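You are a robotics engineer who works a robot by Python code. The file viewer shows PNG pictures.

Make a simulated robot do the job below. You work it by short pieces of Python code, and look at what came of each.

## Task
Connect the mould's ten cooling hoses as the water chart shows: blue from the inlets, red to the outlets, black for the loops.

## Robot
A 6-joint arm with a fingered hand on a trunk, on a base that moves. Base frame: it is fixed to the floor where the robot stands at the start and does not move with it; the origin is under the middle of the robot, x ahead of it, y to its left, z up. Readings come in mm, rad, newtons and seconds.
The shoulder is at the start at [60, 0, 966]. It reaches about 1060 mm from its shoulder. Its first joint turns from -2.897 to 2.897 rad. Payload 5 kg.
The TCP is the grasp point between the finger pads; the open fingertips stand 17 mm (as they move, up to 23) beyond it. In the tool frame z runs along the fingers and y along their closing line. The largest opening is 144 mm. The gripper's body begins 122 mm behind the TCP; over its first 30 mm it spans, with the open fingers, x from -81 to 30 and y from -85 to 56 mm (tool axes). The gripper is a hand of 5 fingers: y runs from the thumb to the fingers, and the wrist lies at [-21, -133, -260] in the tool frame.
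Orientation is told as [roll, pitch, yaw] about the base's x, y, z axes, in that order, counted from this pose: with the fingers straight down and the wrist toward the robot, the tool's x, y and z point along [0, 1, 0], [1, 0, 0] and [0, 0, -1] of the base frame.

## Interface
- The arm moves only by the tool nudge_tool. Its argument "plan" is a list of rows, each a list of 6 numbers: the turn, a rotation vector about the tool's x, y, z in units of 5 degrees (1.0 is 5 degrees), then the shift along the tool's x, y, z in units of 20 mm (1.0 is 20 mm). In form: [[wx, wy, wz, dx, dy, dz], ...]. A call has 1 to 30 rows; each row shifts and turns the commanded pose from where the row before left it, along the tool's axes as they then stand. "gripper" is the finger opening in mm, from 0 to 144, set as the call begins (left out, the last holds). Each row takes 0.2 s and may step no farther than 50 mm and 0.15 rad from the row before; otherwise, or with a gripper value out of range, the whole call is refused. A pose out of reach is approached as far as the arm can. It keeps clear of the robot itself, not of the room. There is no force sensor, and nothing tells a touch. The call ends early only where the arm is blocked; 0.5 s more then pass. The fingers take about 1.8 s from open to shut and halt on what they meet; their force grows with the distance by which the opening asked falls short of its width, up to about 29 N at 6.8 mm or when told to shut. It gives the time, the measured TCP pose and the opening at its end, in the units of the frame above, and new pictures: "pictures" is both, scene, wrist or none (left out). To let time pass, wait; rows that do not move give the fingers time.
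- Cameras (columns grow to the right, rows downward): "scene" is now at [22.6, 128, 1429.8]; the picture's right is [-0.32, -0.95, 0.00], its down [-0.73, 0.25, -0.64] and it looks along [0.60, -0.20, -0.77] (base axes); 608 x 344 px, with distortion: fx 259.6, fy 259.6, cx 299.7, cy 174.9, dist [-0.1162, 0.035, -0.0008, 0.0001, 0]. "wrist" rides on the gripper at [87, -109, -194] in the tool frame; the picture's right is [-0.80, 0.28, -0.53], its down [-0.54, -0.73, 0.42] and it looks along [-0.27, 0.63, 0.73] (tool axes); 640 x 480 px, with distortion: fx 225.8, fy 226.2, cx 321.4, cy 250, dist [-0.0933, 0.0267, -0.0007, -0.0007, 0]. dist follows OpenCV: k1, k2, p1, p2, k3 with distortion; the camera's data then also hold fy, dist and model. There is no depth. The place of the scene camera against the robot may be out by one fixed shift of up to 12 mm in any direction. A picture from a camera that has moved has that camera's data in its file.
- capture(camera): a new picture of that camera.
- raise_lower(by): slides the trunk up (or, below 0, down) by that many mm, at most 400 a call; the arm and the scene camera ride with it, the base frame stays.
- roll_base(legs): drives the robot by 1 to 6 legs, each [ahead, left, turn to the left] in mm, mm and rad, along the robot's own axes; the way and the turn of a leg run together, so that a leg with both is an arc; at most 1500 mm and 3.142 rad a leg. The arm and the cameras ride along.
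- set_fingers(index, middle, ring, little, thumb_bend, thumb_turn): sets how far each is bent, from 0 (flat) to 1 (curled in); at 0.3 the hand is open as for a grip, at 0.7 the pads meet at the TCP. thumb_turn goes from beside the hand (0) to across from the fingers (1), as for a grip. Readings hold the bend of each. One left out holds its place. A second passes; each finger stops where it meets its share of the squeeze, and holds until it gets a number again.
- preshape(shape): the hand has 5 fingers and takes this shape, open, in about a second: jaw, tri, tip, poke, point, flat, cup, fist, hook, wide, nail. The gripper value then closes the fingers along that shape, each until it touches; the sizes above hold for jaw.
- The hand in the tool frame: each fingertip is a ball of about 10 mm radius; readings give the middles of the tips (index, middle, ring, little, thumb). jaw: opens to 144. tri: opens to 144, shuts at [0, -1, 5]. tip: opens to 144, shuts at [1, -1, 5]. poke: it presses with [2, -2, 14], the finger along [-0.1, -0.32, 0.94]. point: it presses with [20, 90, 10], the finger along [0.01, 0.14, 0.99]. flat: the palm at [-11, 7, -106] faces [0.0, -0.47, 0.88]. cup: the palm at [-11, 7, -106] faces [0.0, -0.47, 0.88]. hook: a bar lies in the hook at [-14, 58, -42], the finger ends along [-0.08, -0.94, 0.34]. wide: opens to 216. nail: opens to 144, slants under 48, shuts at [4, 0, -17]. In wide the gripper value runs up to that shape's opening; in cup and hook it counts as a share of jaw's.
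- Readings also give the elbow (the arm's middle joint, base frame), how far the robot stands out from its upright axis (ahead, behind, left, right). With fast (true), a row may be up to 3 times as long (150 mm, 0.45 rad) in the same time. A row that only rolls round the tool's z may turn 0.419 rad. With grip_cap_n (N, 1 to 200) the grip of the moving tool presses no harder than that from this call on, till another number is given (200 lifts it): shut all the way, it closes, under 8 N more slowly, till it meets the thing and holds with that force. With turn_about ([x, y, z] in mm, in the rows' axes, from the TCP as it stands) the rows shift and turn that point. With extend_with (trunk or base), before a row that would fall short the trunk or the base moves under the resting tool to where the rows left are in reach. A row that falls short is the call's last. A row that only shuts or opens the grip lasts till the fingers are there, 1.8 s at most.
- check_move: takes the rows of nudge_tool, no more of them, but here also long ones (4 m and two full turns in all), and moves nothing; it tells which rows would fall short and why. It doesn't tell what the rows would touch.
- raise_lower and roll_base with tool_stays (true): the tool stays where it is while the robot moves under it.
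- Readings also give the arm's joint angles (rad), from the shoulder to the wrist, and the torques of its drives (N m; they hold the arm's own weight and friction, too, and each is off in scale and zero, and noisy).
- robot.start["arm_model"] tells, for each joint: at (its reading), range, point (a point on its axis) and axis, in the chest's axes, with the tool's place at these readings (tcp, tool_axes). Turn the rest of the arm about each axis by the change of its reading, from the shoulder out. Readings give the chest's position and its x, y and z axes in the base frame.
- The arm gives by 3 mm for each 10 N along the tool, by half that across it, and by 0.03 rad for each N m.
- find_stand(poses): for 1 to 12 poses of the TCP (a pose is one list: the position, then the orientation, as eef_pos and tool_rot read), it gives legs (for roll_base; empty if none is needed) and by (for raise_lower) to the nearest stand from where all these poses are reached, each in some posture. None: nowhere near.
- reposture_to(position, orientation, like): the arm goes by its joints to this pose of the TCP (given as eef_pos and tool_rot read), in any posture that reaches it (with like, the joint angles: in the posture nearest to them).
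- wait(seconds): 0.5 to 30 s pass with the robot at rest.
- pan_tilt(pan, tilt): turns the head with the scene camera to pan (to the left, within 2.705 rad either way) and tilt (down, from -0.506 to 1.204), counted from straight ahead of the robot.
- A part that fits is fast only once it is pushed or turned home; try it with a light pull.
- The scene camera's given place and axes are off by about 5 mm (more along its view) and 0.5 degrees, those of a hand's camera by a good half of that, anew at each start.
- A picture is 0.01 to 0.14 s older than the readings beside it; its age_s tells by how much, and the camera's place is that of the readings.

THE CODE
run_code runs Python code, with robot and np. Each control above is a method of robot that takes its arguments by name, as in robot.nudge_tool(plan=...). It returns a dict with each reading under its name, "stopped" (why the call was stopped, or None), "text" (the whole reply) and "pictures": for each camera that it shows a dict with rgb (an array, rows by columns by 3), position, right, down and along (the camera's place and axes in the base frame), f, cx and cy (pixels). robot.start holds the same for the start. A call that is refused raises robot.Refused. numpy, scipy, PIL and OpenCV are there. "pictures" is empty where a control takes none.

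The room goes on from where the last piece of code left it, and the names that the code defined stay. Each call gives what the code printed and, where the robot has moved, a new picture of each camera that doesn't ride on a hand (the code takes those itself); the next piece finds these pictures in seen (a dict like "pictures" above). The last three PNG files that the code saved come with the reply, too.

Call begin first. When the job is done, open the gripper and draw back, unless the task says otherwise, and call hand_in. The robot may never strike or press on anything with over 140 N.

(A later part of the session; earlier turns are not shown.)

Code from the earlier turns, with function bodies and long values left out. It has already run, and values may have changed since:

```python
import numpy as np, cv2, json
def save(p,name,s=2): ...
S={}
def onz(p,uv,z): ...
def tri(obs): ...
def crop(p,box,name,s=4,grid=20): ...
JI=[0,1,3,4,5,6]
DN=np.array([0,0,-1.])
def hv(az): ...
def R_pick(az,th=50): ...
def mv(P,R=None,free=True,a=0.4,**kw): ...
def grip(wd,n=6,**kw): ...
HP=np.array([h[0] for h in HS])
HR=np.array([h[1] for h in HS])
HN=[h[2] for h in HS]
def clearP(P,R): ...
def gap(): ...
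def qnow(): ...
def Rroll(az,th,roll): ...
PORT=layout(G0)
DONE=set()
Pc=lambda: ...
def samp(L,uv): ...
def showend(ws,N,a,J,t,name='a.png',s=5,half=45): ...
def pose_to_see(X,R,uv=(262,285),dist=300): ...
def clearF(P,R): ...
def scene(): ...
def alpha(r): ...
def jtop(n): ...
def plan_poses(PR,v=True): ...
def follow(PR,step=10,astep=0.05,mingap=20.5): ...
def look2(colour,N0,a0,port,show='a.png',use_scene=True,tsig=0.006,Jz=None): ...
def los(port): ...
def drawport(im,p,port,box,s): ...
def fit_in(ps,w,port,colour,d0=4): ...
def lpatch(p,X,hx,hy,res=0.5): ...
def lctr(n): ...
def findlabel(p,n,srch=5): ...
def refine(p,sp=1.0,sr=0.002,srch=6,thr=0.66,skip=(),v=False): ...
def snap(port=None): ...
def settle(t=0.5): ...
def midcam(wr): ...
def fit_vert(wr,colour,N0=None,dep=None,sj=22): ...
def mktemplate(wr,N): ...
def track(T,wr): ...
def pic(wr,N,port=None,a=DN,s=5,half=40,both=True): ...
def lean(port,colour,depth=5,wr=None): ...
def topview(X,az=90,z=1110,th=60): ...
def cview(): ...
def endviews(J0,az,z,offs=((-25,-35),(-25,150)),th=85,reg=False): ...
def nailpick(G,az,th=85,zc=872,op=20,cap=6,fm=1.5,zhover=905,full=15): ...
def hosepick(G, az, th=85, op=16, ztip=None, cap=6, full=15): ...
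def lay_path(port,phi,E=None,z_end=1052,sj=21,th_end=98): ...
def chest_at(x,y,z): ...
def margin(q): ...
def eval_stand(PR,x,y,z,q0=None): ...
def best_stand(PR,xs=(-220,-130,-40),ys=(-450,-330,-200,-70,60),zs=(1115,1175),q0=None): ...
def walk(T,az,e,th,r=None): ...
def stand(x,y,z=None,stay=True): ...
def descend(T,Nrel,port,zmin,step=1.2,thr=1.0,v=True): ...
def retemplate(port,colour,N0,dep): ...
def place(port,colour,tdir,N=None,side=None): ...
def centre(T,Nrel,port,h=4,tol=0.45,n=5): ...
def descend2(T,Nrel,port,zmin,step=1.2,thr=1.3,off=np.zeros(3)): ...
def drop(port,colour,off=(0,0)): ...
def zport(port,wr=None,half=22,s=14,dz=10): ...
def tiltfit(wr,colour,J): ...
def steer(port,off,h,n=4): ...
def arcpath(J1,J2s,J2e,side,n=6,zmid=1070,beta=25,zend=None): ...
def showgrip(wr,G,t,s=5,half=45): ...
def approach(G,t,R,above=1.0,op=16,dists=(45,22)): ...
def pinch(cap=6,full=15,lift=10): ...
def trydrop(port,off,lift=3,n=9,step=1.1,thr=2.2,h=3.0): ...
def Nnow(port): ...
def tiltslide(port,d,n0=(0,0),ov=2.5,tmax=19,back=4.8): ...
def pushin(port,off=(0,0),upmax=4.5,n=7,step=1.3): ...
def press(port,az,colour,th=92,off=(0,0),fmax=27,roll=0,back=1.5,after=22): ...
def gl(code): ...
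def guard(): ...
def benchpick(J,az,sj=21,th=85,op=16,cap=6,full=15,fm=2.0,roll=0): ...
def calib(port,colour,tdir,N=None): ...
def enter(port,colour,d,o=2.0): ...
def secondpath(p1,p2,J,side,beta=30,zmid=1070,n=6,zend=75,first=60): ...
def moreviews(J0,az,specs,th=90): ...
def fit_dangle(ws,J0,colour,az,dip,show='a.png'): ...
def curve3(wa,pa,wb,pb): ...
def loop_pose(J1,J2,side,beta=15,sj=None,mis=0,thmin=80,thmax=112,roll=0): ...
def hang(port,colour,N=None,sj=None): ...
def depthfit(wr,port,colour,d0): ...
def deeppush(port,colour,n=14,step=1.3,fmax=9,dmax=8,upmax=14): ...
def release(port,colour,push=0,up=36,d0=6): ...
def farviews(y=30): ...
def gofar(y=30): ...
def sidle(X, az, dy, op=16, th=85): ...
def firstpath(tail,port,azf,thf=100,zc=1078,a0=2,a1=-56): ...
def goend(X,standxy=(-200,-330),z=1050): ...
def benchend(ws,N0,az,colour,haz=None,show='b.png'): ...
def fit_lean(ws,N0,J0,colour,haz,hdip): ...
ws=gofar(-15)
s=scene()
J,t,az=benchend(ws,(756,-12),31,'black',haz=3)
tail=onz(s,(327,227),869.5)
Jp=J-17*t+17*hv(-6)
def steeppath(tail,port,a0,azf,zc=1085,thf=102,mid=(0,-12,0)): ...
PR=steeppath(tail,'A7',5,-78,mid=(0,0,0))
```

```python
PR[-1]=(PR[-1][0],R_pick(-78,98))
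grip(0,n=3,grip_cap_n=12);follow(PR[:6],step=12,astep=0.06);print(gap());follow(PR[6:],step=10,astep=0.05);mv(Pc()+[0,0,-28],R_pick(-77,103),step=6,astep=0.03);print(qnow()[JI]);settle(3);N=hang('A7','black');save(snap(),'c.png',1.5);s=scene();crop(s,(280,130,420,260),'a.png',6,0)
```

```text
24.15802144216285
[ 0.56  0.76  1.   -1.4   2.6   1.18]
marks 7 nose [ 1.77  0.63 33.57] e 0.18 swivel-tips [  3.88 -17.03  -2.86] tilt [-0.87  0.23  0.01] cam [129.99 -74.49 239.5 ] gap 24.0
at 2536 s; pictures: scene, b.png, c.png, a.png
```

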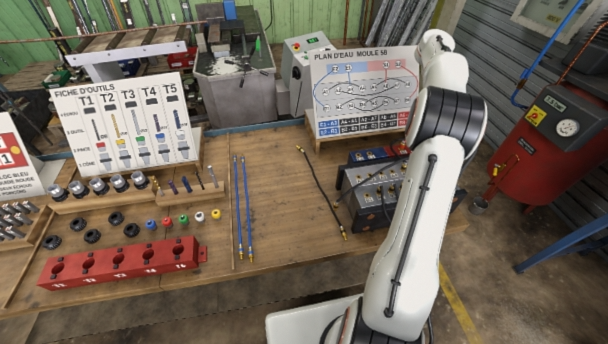

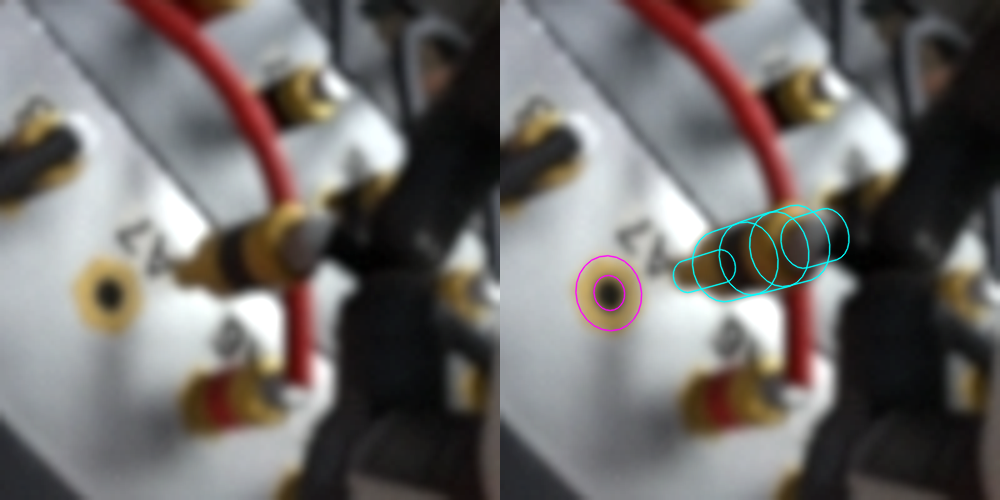

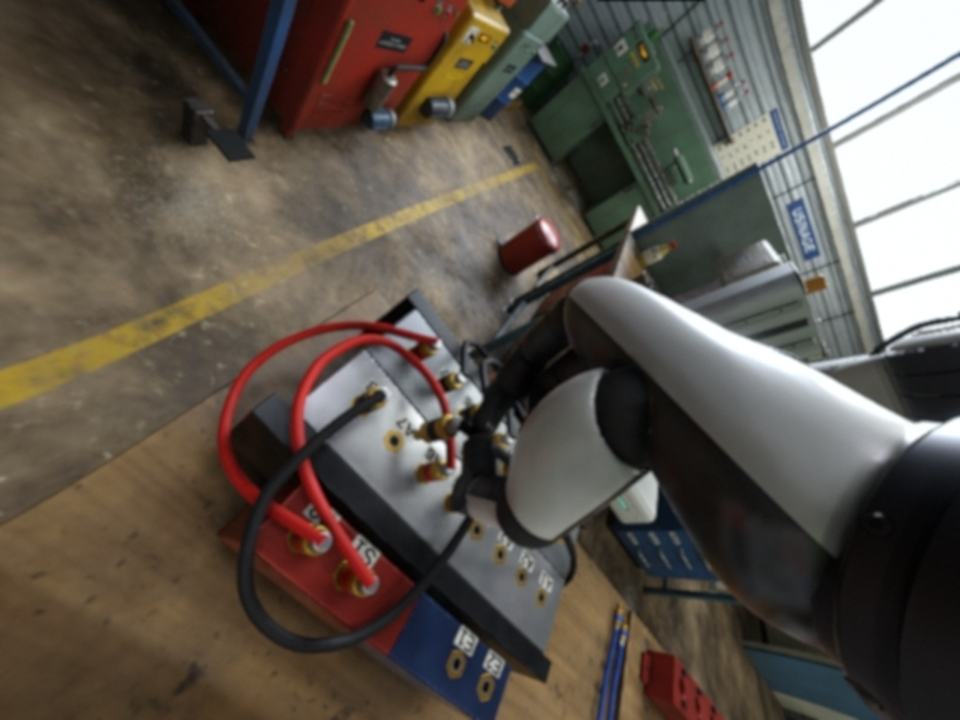

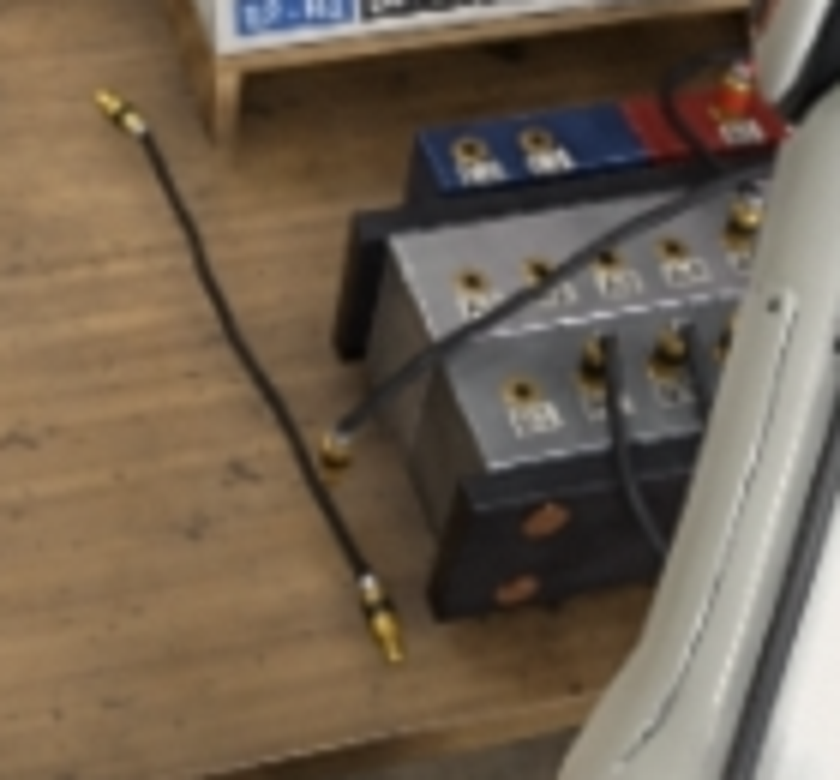

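```python
import inspect
calib('A7','black',(12,-2),N)
dep=enter('A7','black',(0.9,-0.43),o=1.2)
print(dep)
```

```text
marks 4 at [12.2  -1.43  6.54] e 0.17 swivel-tips [  3.84 -16.9   -3.27] gap 24.0
   6.5:-0.5/-0.0 5.4:-0.7/0.3 3.8:-0.3/-0.5 1.6:-0.6/-0.5 1.8:-1.1/0.1 0.4:0.8/-0.2
touch at 1.7
steer [10.4  -1.13  4.73] 0
steer [ 1.56 -0.09  3.04] 3
   2.1:0.7/-0.1 1.0:0.8/-0.3 -1.1:-0.3/-0.1 -1.7:-0.1/-0.0 -3.9:0.1/0.3 -4.7:0.7/0.4 -5.7:1.8/0.1 -7.2:2.7/-0.0
A7 first depth 5.0 xy [ 1.12 -1.35]
4.9668035636486945
at 2562 s; pictures: scene, b.png
```

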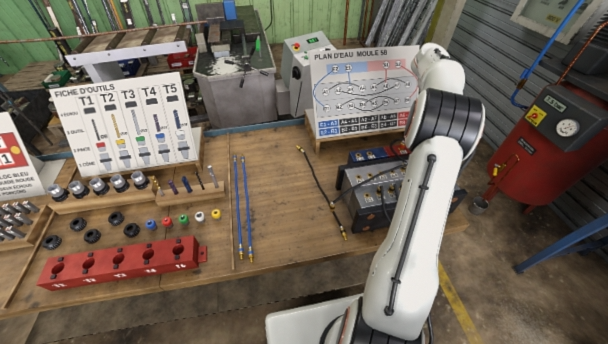

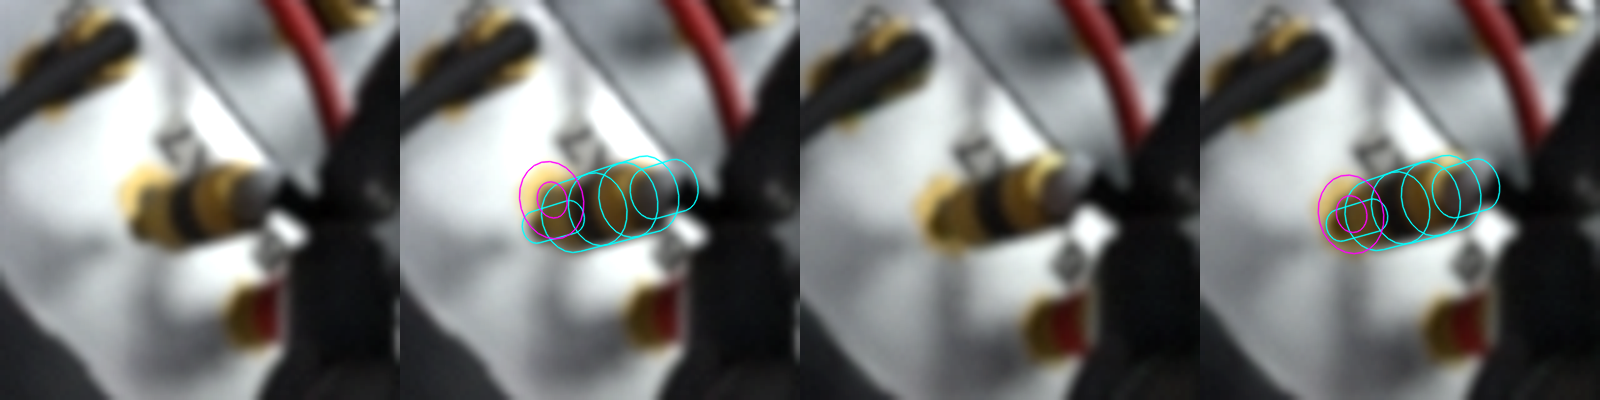

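```python
r=deeppush('A7','black',n=8,fmax=6,dmax=7.8,upmax=9)
print(r)
```

```text
N [ 0.96 -1.69 -7.39] depth 5.9 ac -1.2 e 0.19 tips [-2.86 14.93 46.3 ] F [-0.3  0.2 -0.1] gap 24.0
N [ 0.66  0.24 -8.84] depth 6.2 ac 0.9 e 0.19 tips [-2.81 15.16 45.19] F [0.2 0.1 1.1] gap 22.0
N [ 0.48 -0.44 -9.34] depth 6.7 ac -0.1 e 0.19 tips [-2.89 14.61 44.68] F [ 0.6 -0.1  0.8] gap 22.0
N [ -0.31  -0.05 -10.61] depth 7.0 ac 0.1 e 0.19 tips [-3.54 14.89 43.22] F [ 0.  -0.2  2.9] gap 22.0
N [ -0.87   0.43 -11.02] depth 6.8 ac 0.1 e 0.20 tips [-3.86 15.22 42.52] F [ 0.3 -0.2  3.4] gap 22.0
N [ -0.02  -0.24 -12.01] depth 8.2 ac 0.1 e 0.19 tips [-3.08 14.58 41.61] F [0.3 0.4 6. ] gap 22.0
8.183498716929094
at 2568 s; pictures: scene, a.png
```

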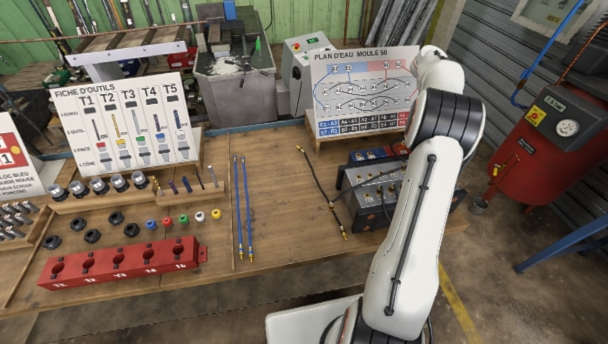

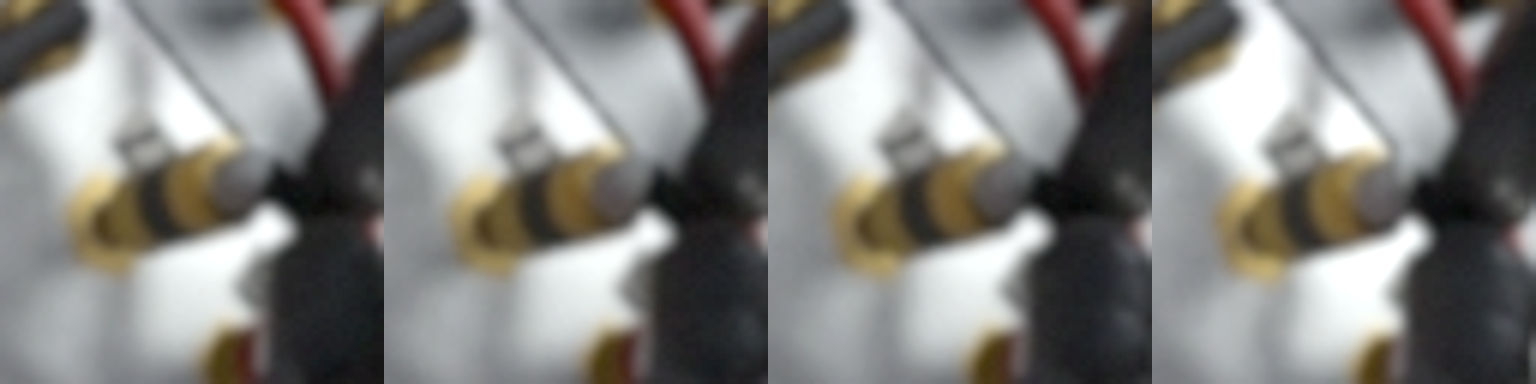

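```python
top=release('A7','black',push=1.5,d0=8)
print(top)
```

```text
depth/ac/e [ 8.26 -1.87  0.18]
lean: top at [-1.67 -0.84 39.96] e 0.18
[-1.67 -0.84]
at 2584 s; pictures: scene, a.png
```

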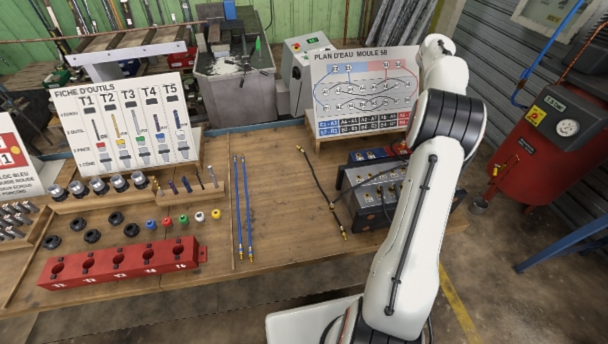

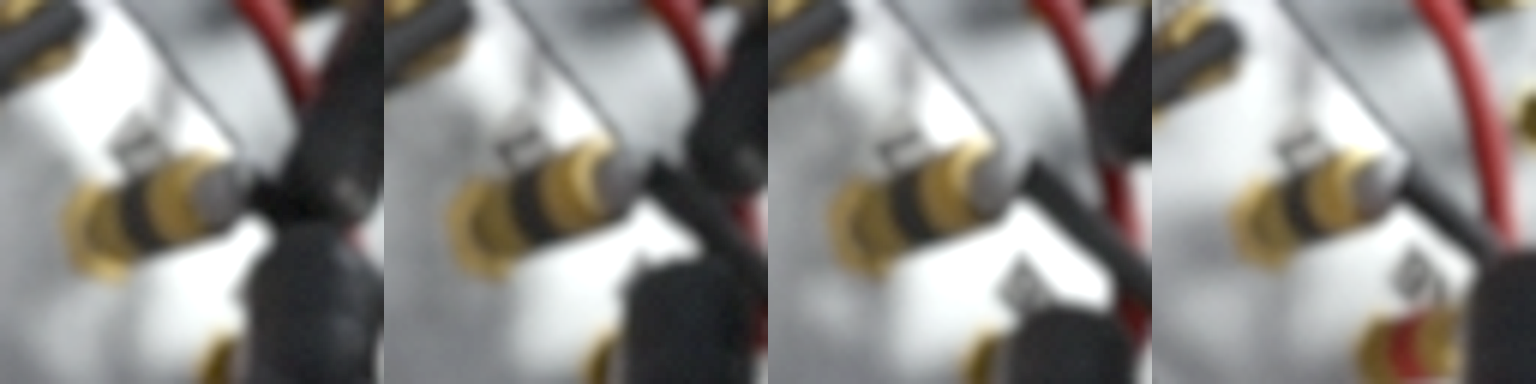

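```python
r=press('A7',-77,'black',off=top*0.8)
print(r)
```

```text
A7 press 59.8/-1 55.4/-1 55.4/0 54.4/1 53.5/4 53.0/5 52.2/6 51.2/8 49.8/11 49.9/13 49.0/15 48.6/20 47.4/22 46.3/25 44.4/21 44.4/26 44.1/30 F [-1.39  1.78 30.16] xy [ 1.1  -0.24] gap 14.4
A7 depth 13.3 e 0.14
13.33480665152389
at 2605 s; pictures: scene, a.png
```

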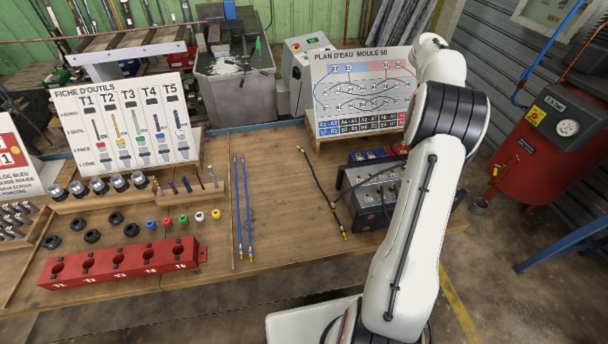

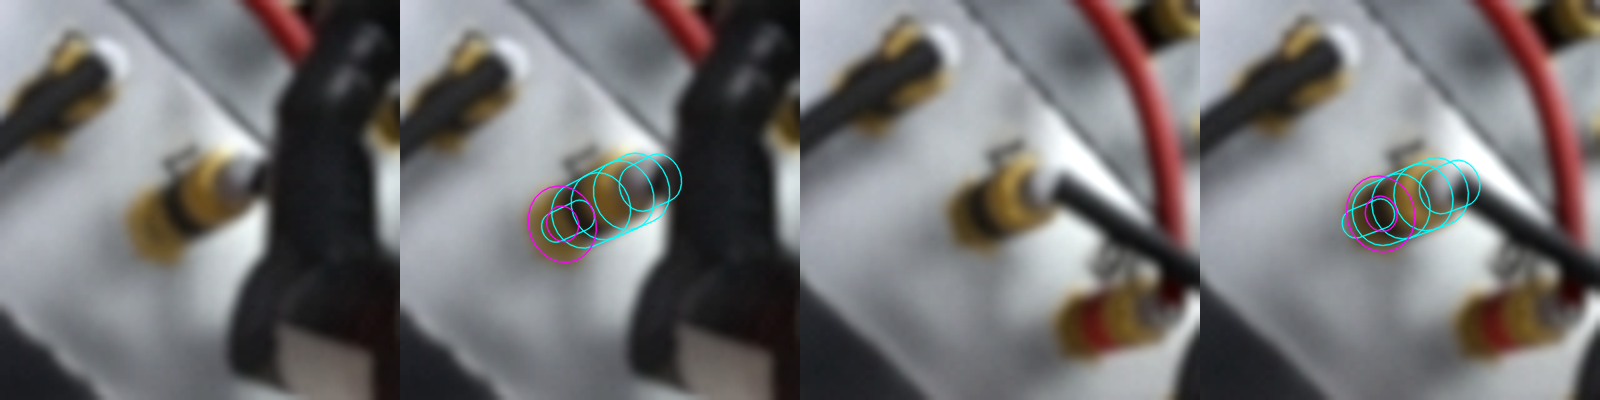

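```python
DONE.add('A7')
mv(Pc()+[20,20,70],R_pick(-70,92))
w1,s=goend((420,-90,925))
save(w1,'a.png',2); save(s,'b.png',2)
```

```text
stand [-199.9, -330.0, 0.004] [-198.6, -328.0, 1113.4] [-0.28  0.46  1.3  -1.26  2.03  1.39]
at 2626 s; pictures: scene, a.png, b.png
```

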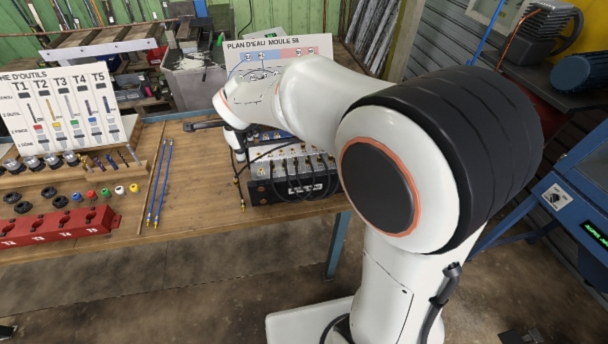

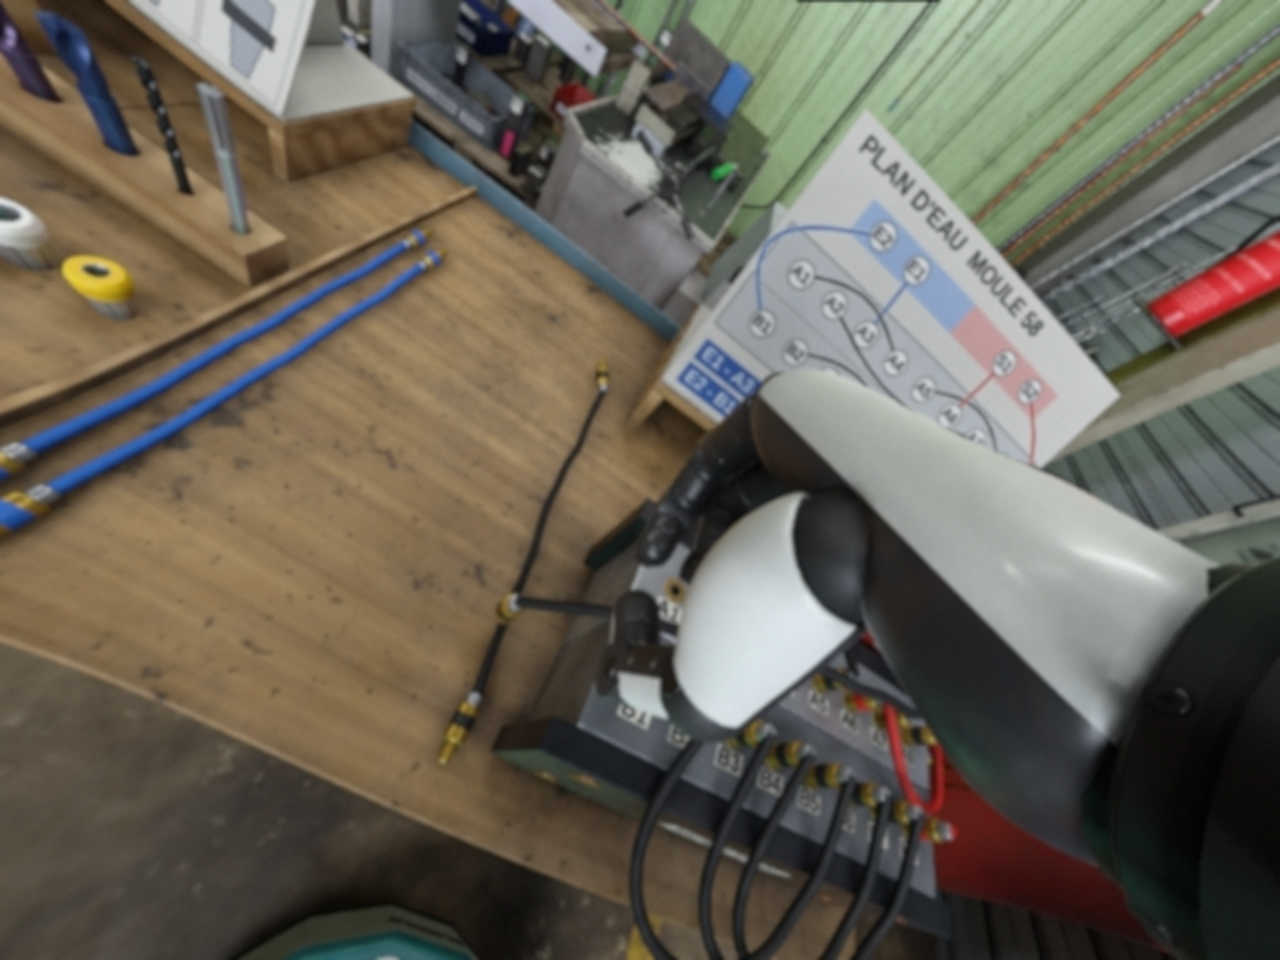

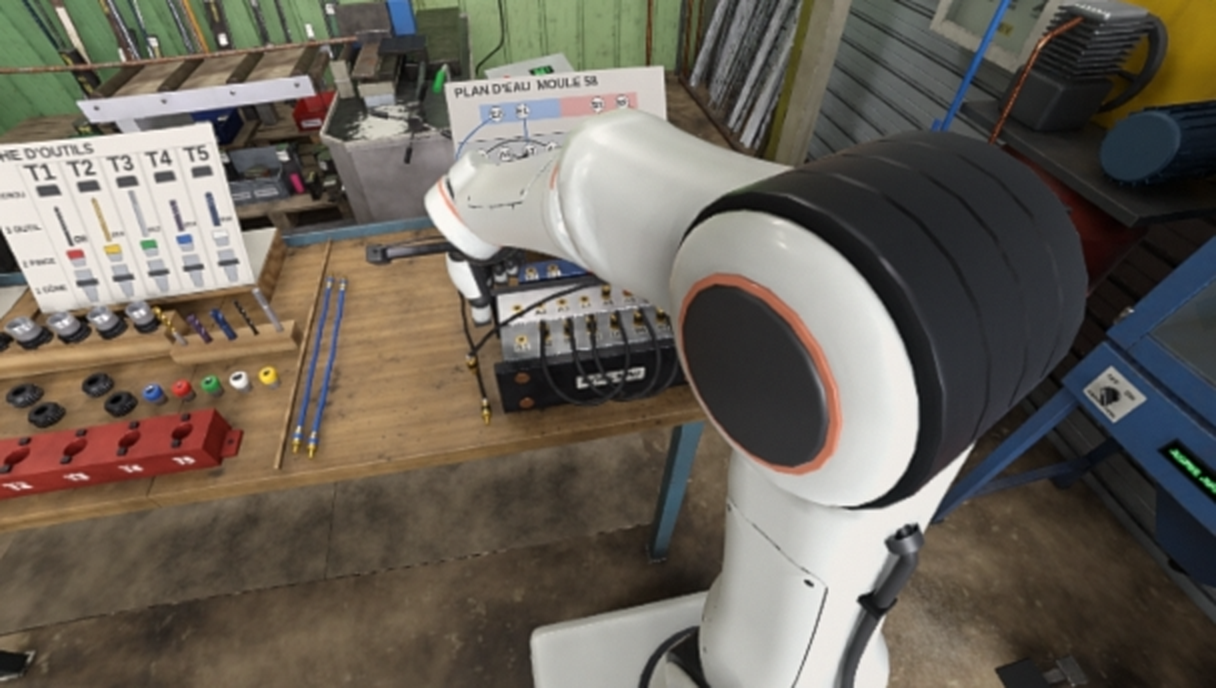

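```python
crop(w1,(225,275,325,335),'a.png',s=10,grid=10)
crop(s,(215,155,285,205),'b.png',s=12,grid=10)
print(tri([(w1,(256,301)),(s,(235.5,178))]))
```

```text
(array([424.04, -93.34, 916.75]), [array([ 1.8, -0. ]), array([-0.6,  0.5])])
at 2626 s; pictures: a.png, b.png
```

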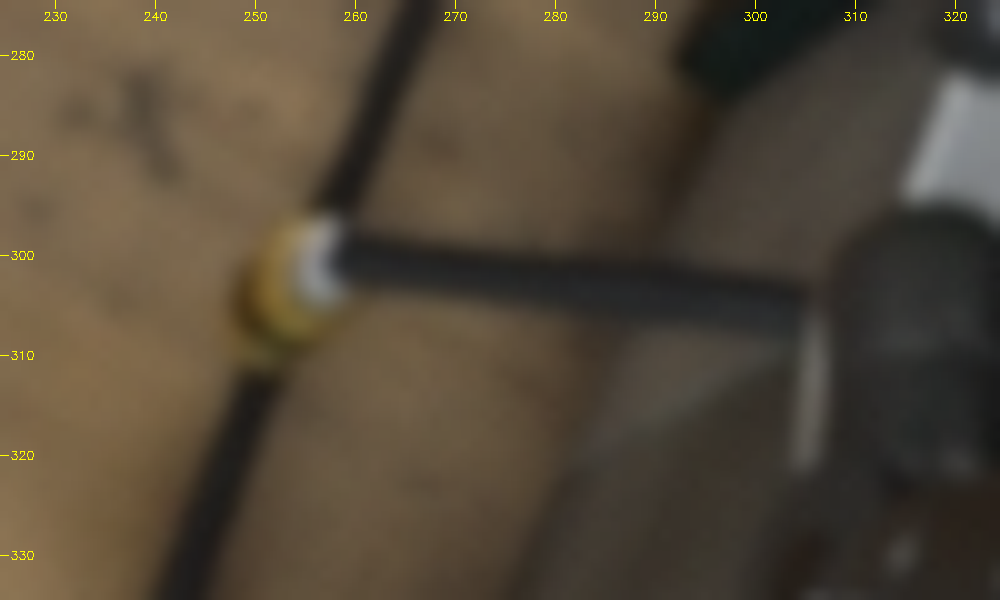

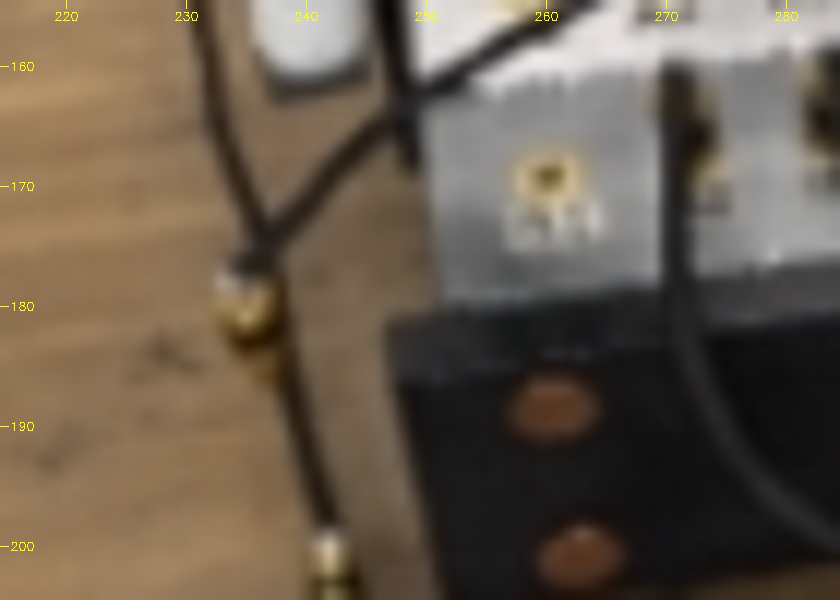

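```python
import dis,io
def src(f):
    out=[]
    for i in dis.get_instructions(f):
        if i.opname in('RESUME','PUSH_NULL','PRECALL','POP_TOP','COPY','CACHE','EXTENDED_ARG'): continue
        if i.starts_line: out.append('\n')
        if i.opname.startswith('LOAD'): out.append(str(i.argrepr).replace('NULL + ','').replace('NULL|self + ','.') if not i.argrepr.startswith('<code') else '<code>')
        elif i.opname.startswith('STORE'): out.append('=>'+str(i.argrepr))
        elif i.opname=='BINARY_OP': out.append(i.argrepr)
        elif i.opname=='CALL': out.append('call%d'%i.arg)
        elif i.opname=='KW_NAMES': out.append('kw'+str(f.__code__.co_consts[i.arg]))
        else: out.append(i.opname.lower()+(str(i.argrepr) if i.argrepr else (str(i.arg) if i.arg is not None else '')))
    return ' '.join(out)
for f in (moreviews,approach,pinch,secondpath,R_pick,Rroll): print(f.__name__,src(f),'\n')
```

```text
moreviews 
 hv + NULL az call1 =>n np cross + NULL|self DN n call2 =>yv build_list0 =>ws 
 specs get_iter for_iterto L6 unpack_sequence3 =>a, b =>z 
 np r_ J0 None 2 binary_slice z build_tuple2 binary_subscr a, n * + b, yv * + =>P R_pick + NULL az, th call2 =>R clearF + NULL P, R call2 0 binary_subscr 35 compare_opbool(>) pop_jump_if_falseto L2 clearP + NULL P, R call2 0 binary_subscr 0 binary_subscr 25 compare_opbool(>) pop_jump_if_trueto L3  clearF + NULL P, R call2 clearP + NULL P, R call2 build_tuple2 call0 raise_varargs1 mv + NULL P, R 0.08 ('astep',) call_kw3 cview + NULL call0 =>w refine + NULL w call1 =>wr, ws append + NULL|self wr 'n' binary_subscr 3 compare_opbool(>=) pop_jump_if_falseto L4 wr jump_forwardto L5 w call1 print + NULL 'marks' wr 'n' binary_subscr call2 jump_backwardto L1 
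 end_for 
 ws return_value 

approach 
 R None None build_slice2 2 build_tuple2 binary_subscr =>z build_list0 =>ims 
 abs + NULL S 'r' binary_subscr 'grip_width' binary_subscr op - call1 2 compare_opbool(>) pop_jump_if_falseto L1 grip + NULL op 5 15 ('n', 'grip_cap_n') call_kw3 
 print + NULL clearP + NULL G, R call2 clearF + NULL G, R call2 call2 np zeros + NULL|self 3 call1 =>corr 
 tuple + NULL dists call1 above build_tuple1 + get_iter for_iterto L6 =>dd 
 mv + NULL G, dd z * - corr + R, dd 20 compare_opbool(>) pop_jump_if_falseto L3 15 jump_forwardto L4 5 ('step',) call_kw3 settle + NULL call0 snap + NULL call0 =>wr midcam + NULL wr call1 0 binary_subscr =>m, G dd, z * - m - =>e print + NULL dd 'marks' wr 'n' binary_subscr 'err(tool)' e, R @ call5 
 ims append + NULL|self showgrip + NULL wr, G t call3 call1 
 wr 'n' binary_subscr 3 compare_opbool(>=) pop_jump_if_trueto L5 jump_backwardto L2 corr 0.8 e * + =>corr jump_backwardto L2 
 end_for 
 wr 'n' binary_subscr 3 compare_opbool(>=) pop_jump_if_falseto L7 np linalg norm + NULL|self e call1 0.7 compare_opbool(>) pop_jump_if_falseto L7 goP + NULL Pc + NULL call0 0.8 e * + True ('quiet',) call_kw2 
 Image fromarray + NULL|self np hstack + NULL|self ims call1 call1 save + NULL|self 'a.png' call1 return_constNone 

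pinch 
 grip + NULL 0 12 cap ('n', 'grip_cap_n') call_kw3 gap + NULL call0 =>g0 Z + NULL call0 build_list1 =>ims 
 goP + NULL Pc + NULL call0 0 0 lift build_list3 + 4 True ('step', 'quiet') call_kw3 grip + NULL 0 4 full ('n', 'grip_cap_n') call_kw3 ims append + NULL|self Z + NULL call0 call1 print + NULL 'gap %.1f -> %.1f' g0 gap + NULL call0 build_tuple2 % call1 
 Image fromarray + NULL|self np hstack + NULL|self ims call1 call1 save + NULL|self 'a.png' call1 return_constNone 

secondpath 
 jtop + NULL p1 call1 =>J1 PORT p2 binary_subscr 0 0 zend build_list3 + =>J2e, J1 J - None 2 binary_slice np linalg norm + NULL|self J1, J - None 2 binary_slice call1 / =>u build_list0 =>out 
 J 2 binary_subscr 0.45 zmid, J 2 binary_subscr - * + first build_tuple2 zmid 15 - first, beta + 2 / build_tuple2 build_tuple2 get_iter for_iterto L4 unpack_sequence2 =>z, b 
 np r_ J None 2 binary_slice z build_tuple2 binary_subscr =>J2 np linalg norm + NULL|self J2, J1 - call1 =>r min + NULL r b, first compare_opbool(==) pop_jump_if_falseto L2 335 jump_forwardto L3 318 call2 =>rt np sqrt + NULL|self rt 2 ** z, J1 2 binary_subscr - 2 ** - call1 =>h J1 None 2 binary_slice u h * - J2 None 2 => 
 out append + NULL|self loop_pose + NULL J1, J2 side, b ('beta',) call_kw4 call1 jump_backwardto L1 
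 end_for 
 out arcpath + NULL J1 J2 J2e, side n, zmid beta, J2e 2 binary_subscr ('n', 'zmid', 'beta', 'zend') call_kw8 + return_value 

R_pick 
 np radians + NULL|self th call1 =>t hv + NULL az call1 =>n np sin + NULL|self t call1 n * np cos + NULL|self t call1 DN * - =>x np cos + NULL|self t call1 n * np sin + NULL|self t call1 DN * + =>z 
 np stack + NULL|self x np cross + NULL|self z, x call2 z build_list3 1 call2 return_value 

Rroll 
 R_pick + NULL az, th call2 =>R, R Rot from_rotvec + NULL|self np radians + NULL|self roll call1 0 0 build_list3 call1 as_matrix + NULL|self call0 @ return_value
at 2626 s; pictures: none, as the robot has not moved
```

```python
J0=np.array([424,-93.3,917.])
ws=[w1]+moreviews(J0,96,((-40,110,1030),(0,10,1010)))
r=fit_dangle(ws,J0,'black',96,42)
print(r)
```

```text
marks 8
marks 1
J [421.59 -92.24 925.28] e 0.15 hose az 100.2 dip 42.1 off [ 0.34  0.34 -0.16] sc 0.28
(array([421.93, -91.9 , 925.12]), array([-0.13,  0.73, -0.67]), np.float64(100.22358308174248), np.float64(42.10329662083911))
at 2629 s; pictures: scene, a.png
```

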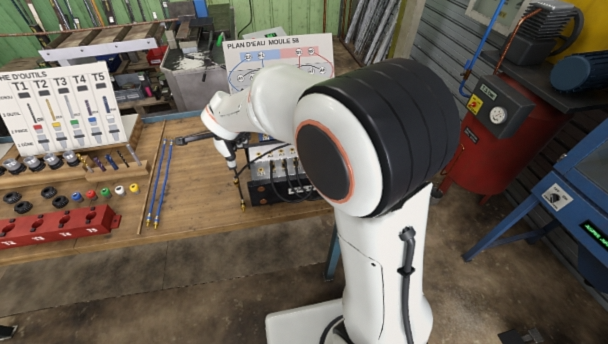

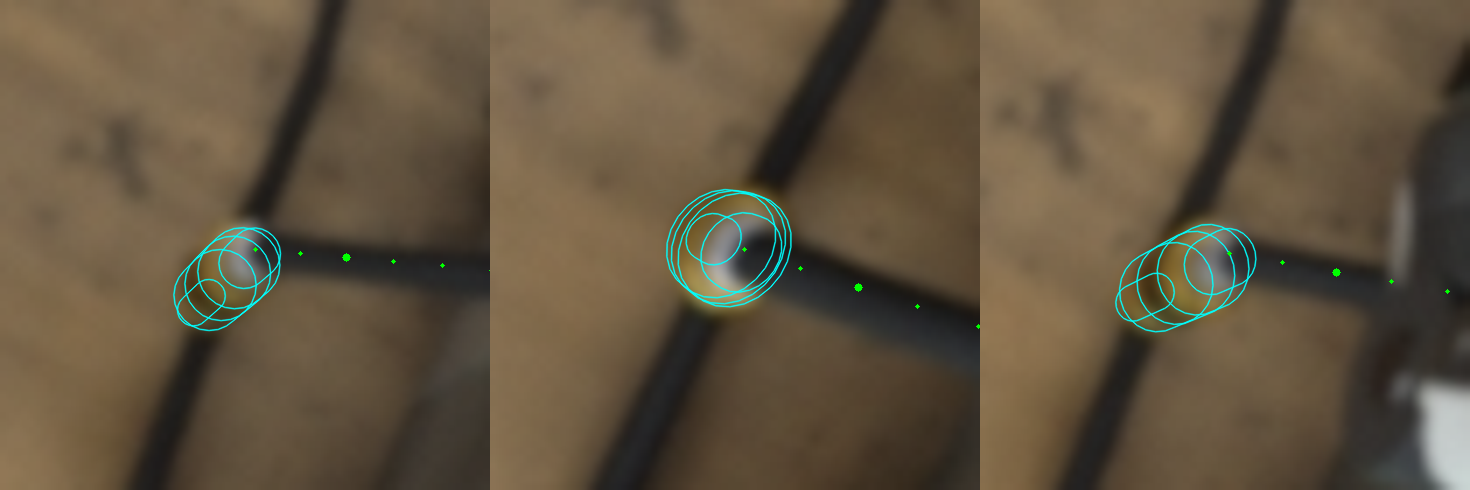

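```python
J,t,az,dip=r
S['sj']=12
G=J-12*t
for th in (112,118,124):
  for roll in (0,-10,10):
    R=Rroll(az,th,roll); print(th,roll,clearP(G,R),clearF(G,R))
L=secondpath('A7','A2',J,1,beta=28,zmid=1070,first=70)
def azth(R):
    x=R[:,0]; z=R[:,2]; y=R[:,1]
    n=np.cross(y,DN); a=np.degrees(np.arctan2(n[1],n[0])); n=n/np.linalg.norm(n)
    return round(a,1),round(np.degrees(np.arctan2(z@DN,z@n)),1),round(np.degrees(np.arcsin(y[2])),1)
for l in L: print(l[0],azth(l[1]),l[2:])
print(src(fit_dangle)[-600:])
```

```text
112 0 ((17.2, 'plateF', 'thumb'), array([-0.57,  0.4 ,  1.93, -1.32,  0.69,  1.01]), np.float64(0.0)) (np.float64(22.7), 'plateF')
112 -10 ((11.8, 'plateF', 'thumb'), array([-0.58,  0.36,  2.07, -1.78,  0.64,  1.48]), np.float64(0.0)) (np.float64(19.6), 'plateF')
112 10 ((23.9, 'mould', 'curled'), array([-0.55,  0.48,  1.76, -1.02,  0.84,  0.63]), np.float64(0.0)) (np.float64(26.6), 'plateF')
118 0 ((21.1, 'plateF', 'thumb'), array([-0.61,  0.44,  1.9 , -1.4 ,  0.81,  0.98]), np.float64(0.0)) (np.float64(23.4), 'plateF')
118 -10 ((14.7, 'plateF', 'thumb'), array([-0.62,  0.4 ,  2.04, -1.78,  0.76,  1.38]), np.float64(0.0)) (np.float64(19.8), 'plateF')
118 10 ((28.3, 'plateF', 'thumb'), array([-0.59,  0.51,  1.73, -1.14,  0.96,  0.65]), np.float64(0.0)) (np.float64(27.9), 'plateF')
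124 0 ((24.7, 'plateF', 'thumb'), array([-0.65,  0.48,  1.86, -1.47,  0.93,  0.94]), np.float64(0.0)) (np.float64(24.1), 'plateF')
124 -10 ((17.5, 'plateF', 'thumb'), array([-0.66,  0.43,  2.01, -1.8 ,  0.87,  1.28]), np.float64(0.0)) (np.float64(20.0), 'plateF')
124 10 ((32.4, 'plateF', 'thumb'), array([-0.63,  0.56,  1.7 , -1.25,  1.07,  0.65]), np.float64(0.0)) (np.float64(29.1), 'plateF')
[ 421.23 -101.56  997.78] (np.float64(85.9), np.float64(112.0), np.float64(0.0)) (np.float64(85.8712884120861), np.float64(33.014700330312195))
[ 420.25 -110.41 1059.58] (np.float64(75.3), np.float64(107.6), np.float64(0.0)) (np.float64(75.25569544309774), np.float64(17.587994708980407))
[ 427.29 -129.12 1072.96] (np.float64(58.8), np.float64(99.5), np.float64(0.0)) (np.float64(58.78794888385032), np.float64(9.472676868569344))
[ 435.2  -147.71 1073.65] (np.float64(49.9), np.float64(102.9), np.float64(0.0)) (np.float64(49.88616933663675), np.float64(12.869519547628947))
[ 442.44 -166.53 1074.2 ] (np.float64(41.9), np.float64(105.7), np.float64(0.0)) (np.float64(41.860732387364514), np.float64(15.655118802204251))
[ 448.93 -185.58 1074.66] (np.float64(34.4), np.float64(108.0), np.float64(0.0)) (np.float64(34.442791154746416), np.float64(18.024373390367554))
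[ 454.63 -204.84 1075.06] (np.float64(27.5), np.float64(110.1), np.float64(0.0)) (np.float64(27.5103392413322), np.float64(20.09692693683058))
[ 459.43 -223.42 1052.25] (np.float64(16.5), np.float64(112.0), np.float64(-0.0)) (np.float64(16.47039994750269), np.float64(24.767658273636087))
erto L4 =>w 'tips' w contains_op0 pop_jump_if_falseto L2 handocc + NULL w call1 jump_forwardto L3 None list_append2 jump_backwardto L1 end_for swap2 =>w call6 unpack_sequence2 =>x, e f x call1 unpack_sequence2 =>N, a x None 3 binary_slice =>J 
 hosedir + NULL ws, J az, dip colour call5 unpack_sequence4 =>az, dip =>J2, sc avec + NULL az, dip call2 =>t print + NULL 'J' J 'e %.2f' e % 'hose az %.1f dip %.1f' az, dip build_tuple2 % 'off' J2, J - 'sc %.2f' sc % call7 
 showend + NULL ws, N a, J2 t, show 7 35 ('s', 'half') call_kw8 J2, t az, dip build_tuple4 return_value 
 swap2 
 swap2 =>w reraise0
at 2629 s; pictures: none, as the robot has not moved
```

```python
R=Rroll(az,120,4)
approach(G,t,R,above=-2.5)
```

```text
((25.1, 'plateF', 'thumb'), array([-0.62,  0.48,  1.82, -1.31,  0.9 ,  0.83]), np.float64(0.0)) (np.float64(25.4), 'plateF')
45 marks 0 err(tool) [-0.77 -1.24 -1.46]
22 marks 0 err(tool) [-1.15 -0.43  0.41]
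-2.5 marks 0 err(tool) [-0.43 -0.38 -0.19]
at 2635 s; pictures: scene, a.png
```

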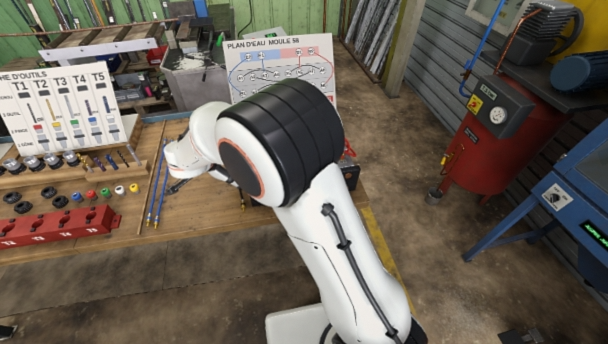

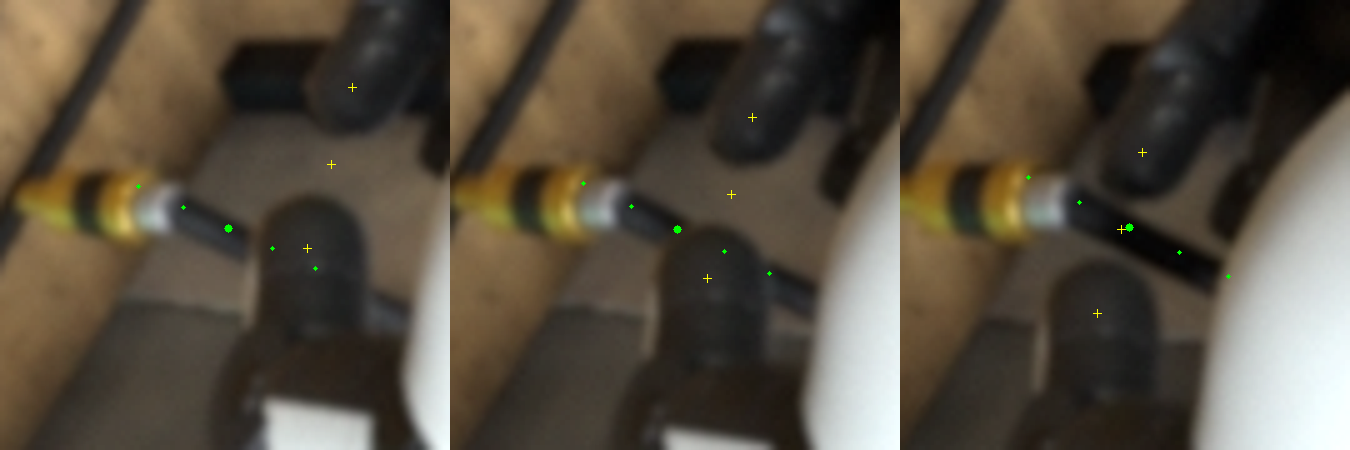

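```python
pinch()
```

```text
gap 26.3 -> 25.7
at 2641 s; pictures: scene, a.png
```

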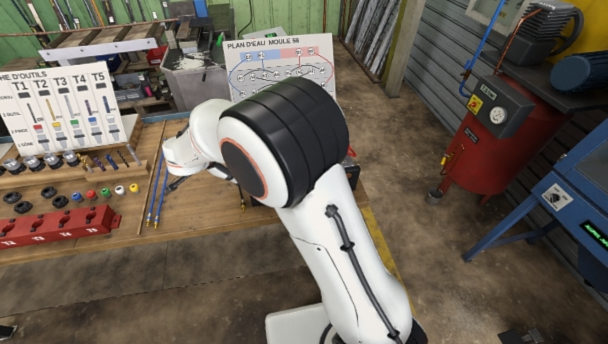

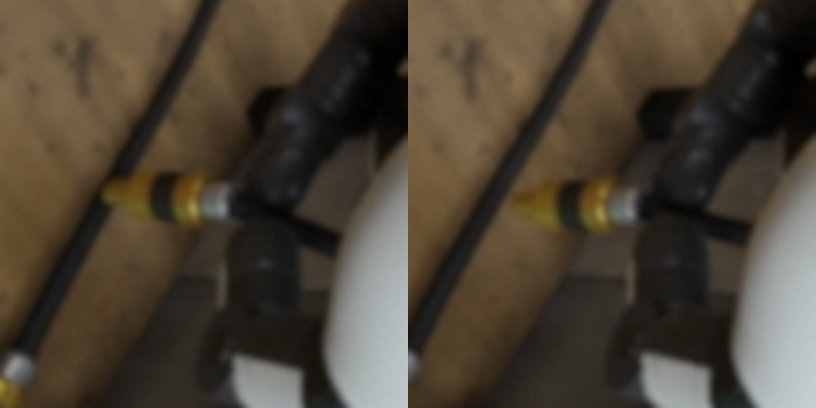

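```python
L=secondpath('A7','A2',J,1,beta=28,zmid=1070,first=70)
PR=[l[:2] for l in L[:-1]]+[(L[-1][0],R_pick(13,108))]
plan_poses(PR)
for P,R_ in PR: print(P,clearP(P,R_)[0],clearF(P,R_))
Pf=PORT['A2']+np.array([0,0,44.])-12*hv(13)
print(clearP(Pf,R_pick(13,108)),clearF(Pf,R_pick(13,108)))
```

```text
[ 421. -102.  998.] [-0.61  0.37  1.79 -1.2   1.02  0.86] 0.000 0.04 (60.7, 'plateF', 'thumb') (np.float64(43.0), 'plateF')
[ 420. -110. 1060.] [-0.59  0.31  1.7  -1.13  1.21  0.81] 0.000 0.06 (112.4, 'mould', 'idx') (np.float64(82.4), 'mould')
[ 427. -129. 1073.] [-0.54  0.31  1.65 -1.09  1.3   0.99] 0.000 0.05 (119.7, 'mould', 'idx') (np.float64(89.4), 'mould')
[ 435. -148. 1074.] [-0.53  0.39  1.54 -1.15  1.5   0.96] 0.000 0.10 (119.4, 'mould', 'idx') (np.float64(89.6), 'mould')
[ 442. -167. 1074.] [-0.5   0.47  1.42 -1.2   1.67  0.93] 0.000 0.09 (119.2, 'mould', 'idx') (np.float64(90.1), 'mould')
[ 449. -186. 1075.] [-0.46  0.54  1.32 -1.26  1.83  0.88] 0.000 0.08 (119.0, 'mould', 'idx') (np.float64(90.6), 'mould')
[ 455. -205. 1075.] [-0.43  0.62  1.21 -1.31  1.98  0.82] 0.000 0.08 (118.1, 'mould', 'thumb') (np.float64(91.0), 'mould')
[ 459. -223. 1052.] [-0.37  0.7   1.13 -1.32  2.1   0.93] 0.000 0.04 (95.7, 'mould', 'thumb') (np.float64(68.1), 'mould')
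15 None
[ 421.23 -101.56  997.78] (60.7, 'plateF', 'thumb') (np.float64(43.0), 'plateF')
[ 420.25 -110.41 1059.58] (112.4, 'mould', 'idx') (np.float64(82.4), 'mould')
[ 427.29 -129.12 1072.96] (119.7, 'mould', 'idx') (np.float64(89.4), 'mould')
[ 435.2  -147.71 1073.65] (119.4, 'mould', 'idx') (np.float64(89.6), 'mould')
[ 442.44 -166.53 1074.2 ] (119.2, 'mould', 'idx') (np.float64(90.1), 'mould')
[ 448.93 -185.58 1074.66] (119.0, 'mould', 'idx') (np.float64(90.6), 'mould')
[ 454.63 -204.84 1075.06] (118.1, 'mould', 'thumb') (np.float64(91.0), 'mould')
[ 459.43 -223.42 1052.25] (95.7, 'mould', 'thumb') (np.float64(68.1), 'mould')
((58.7, 'mould', 'thumb'), array([-0.38,  0.72,  1.18, -1.26,  2.01,  1.03]), np.float64(0.0)) (np.float64(31.2), 'mould')
at 2643 s; pictures: scene
```

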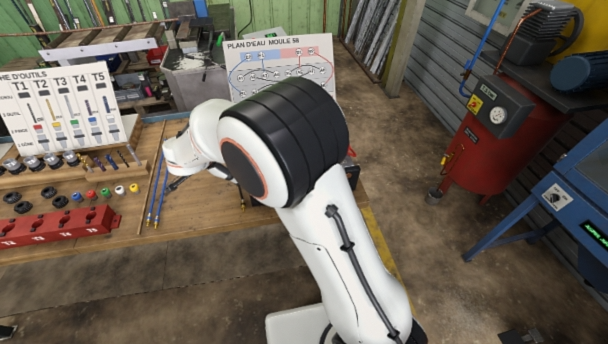

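```python
ok=follow(PR,astep=0.04)
print(ok)
settle(3)
w=cview(); save(w,'b.png',2)
N=hang('A2','black')
```

```text
None
marks 10 nose [-4.06 -0.55 23.48] e 0.14 swivel-tips [ 5.87  1.36 -8.37] tilt [-0.38  0.02  0.  ] cam [ 93.47 133.94 223.52] gap 26.2
at 2661 s; pictures: scene, b.png
```

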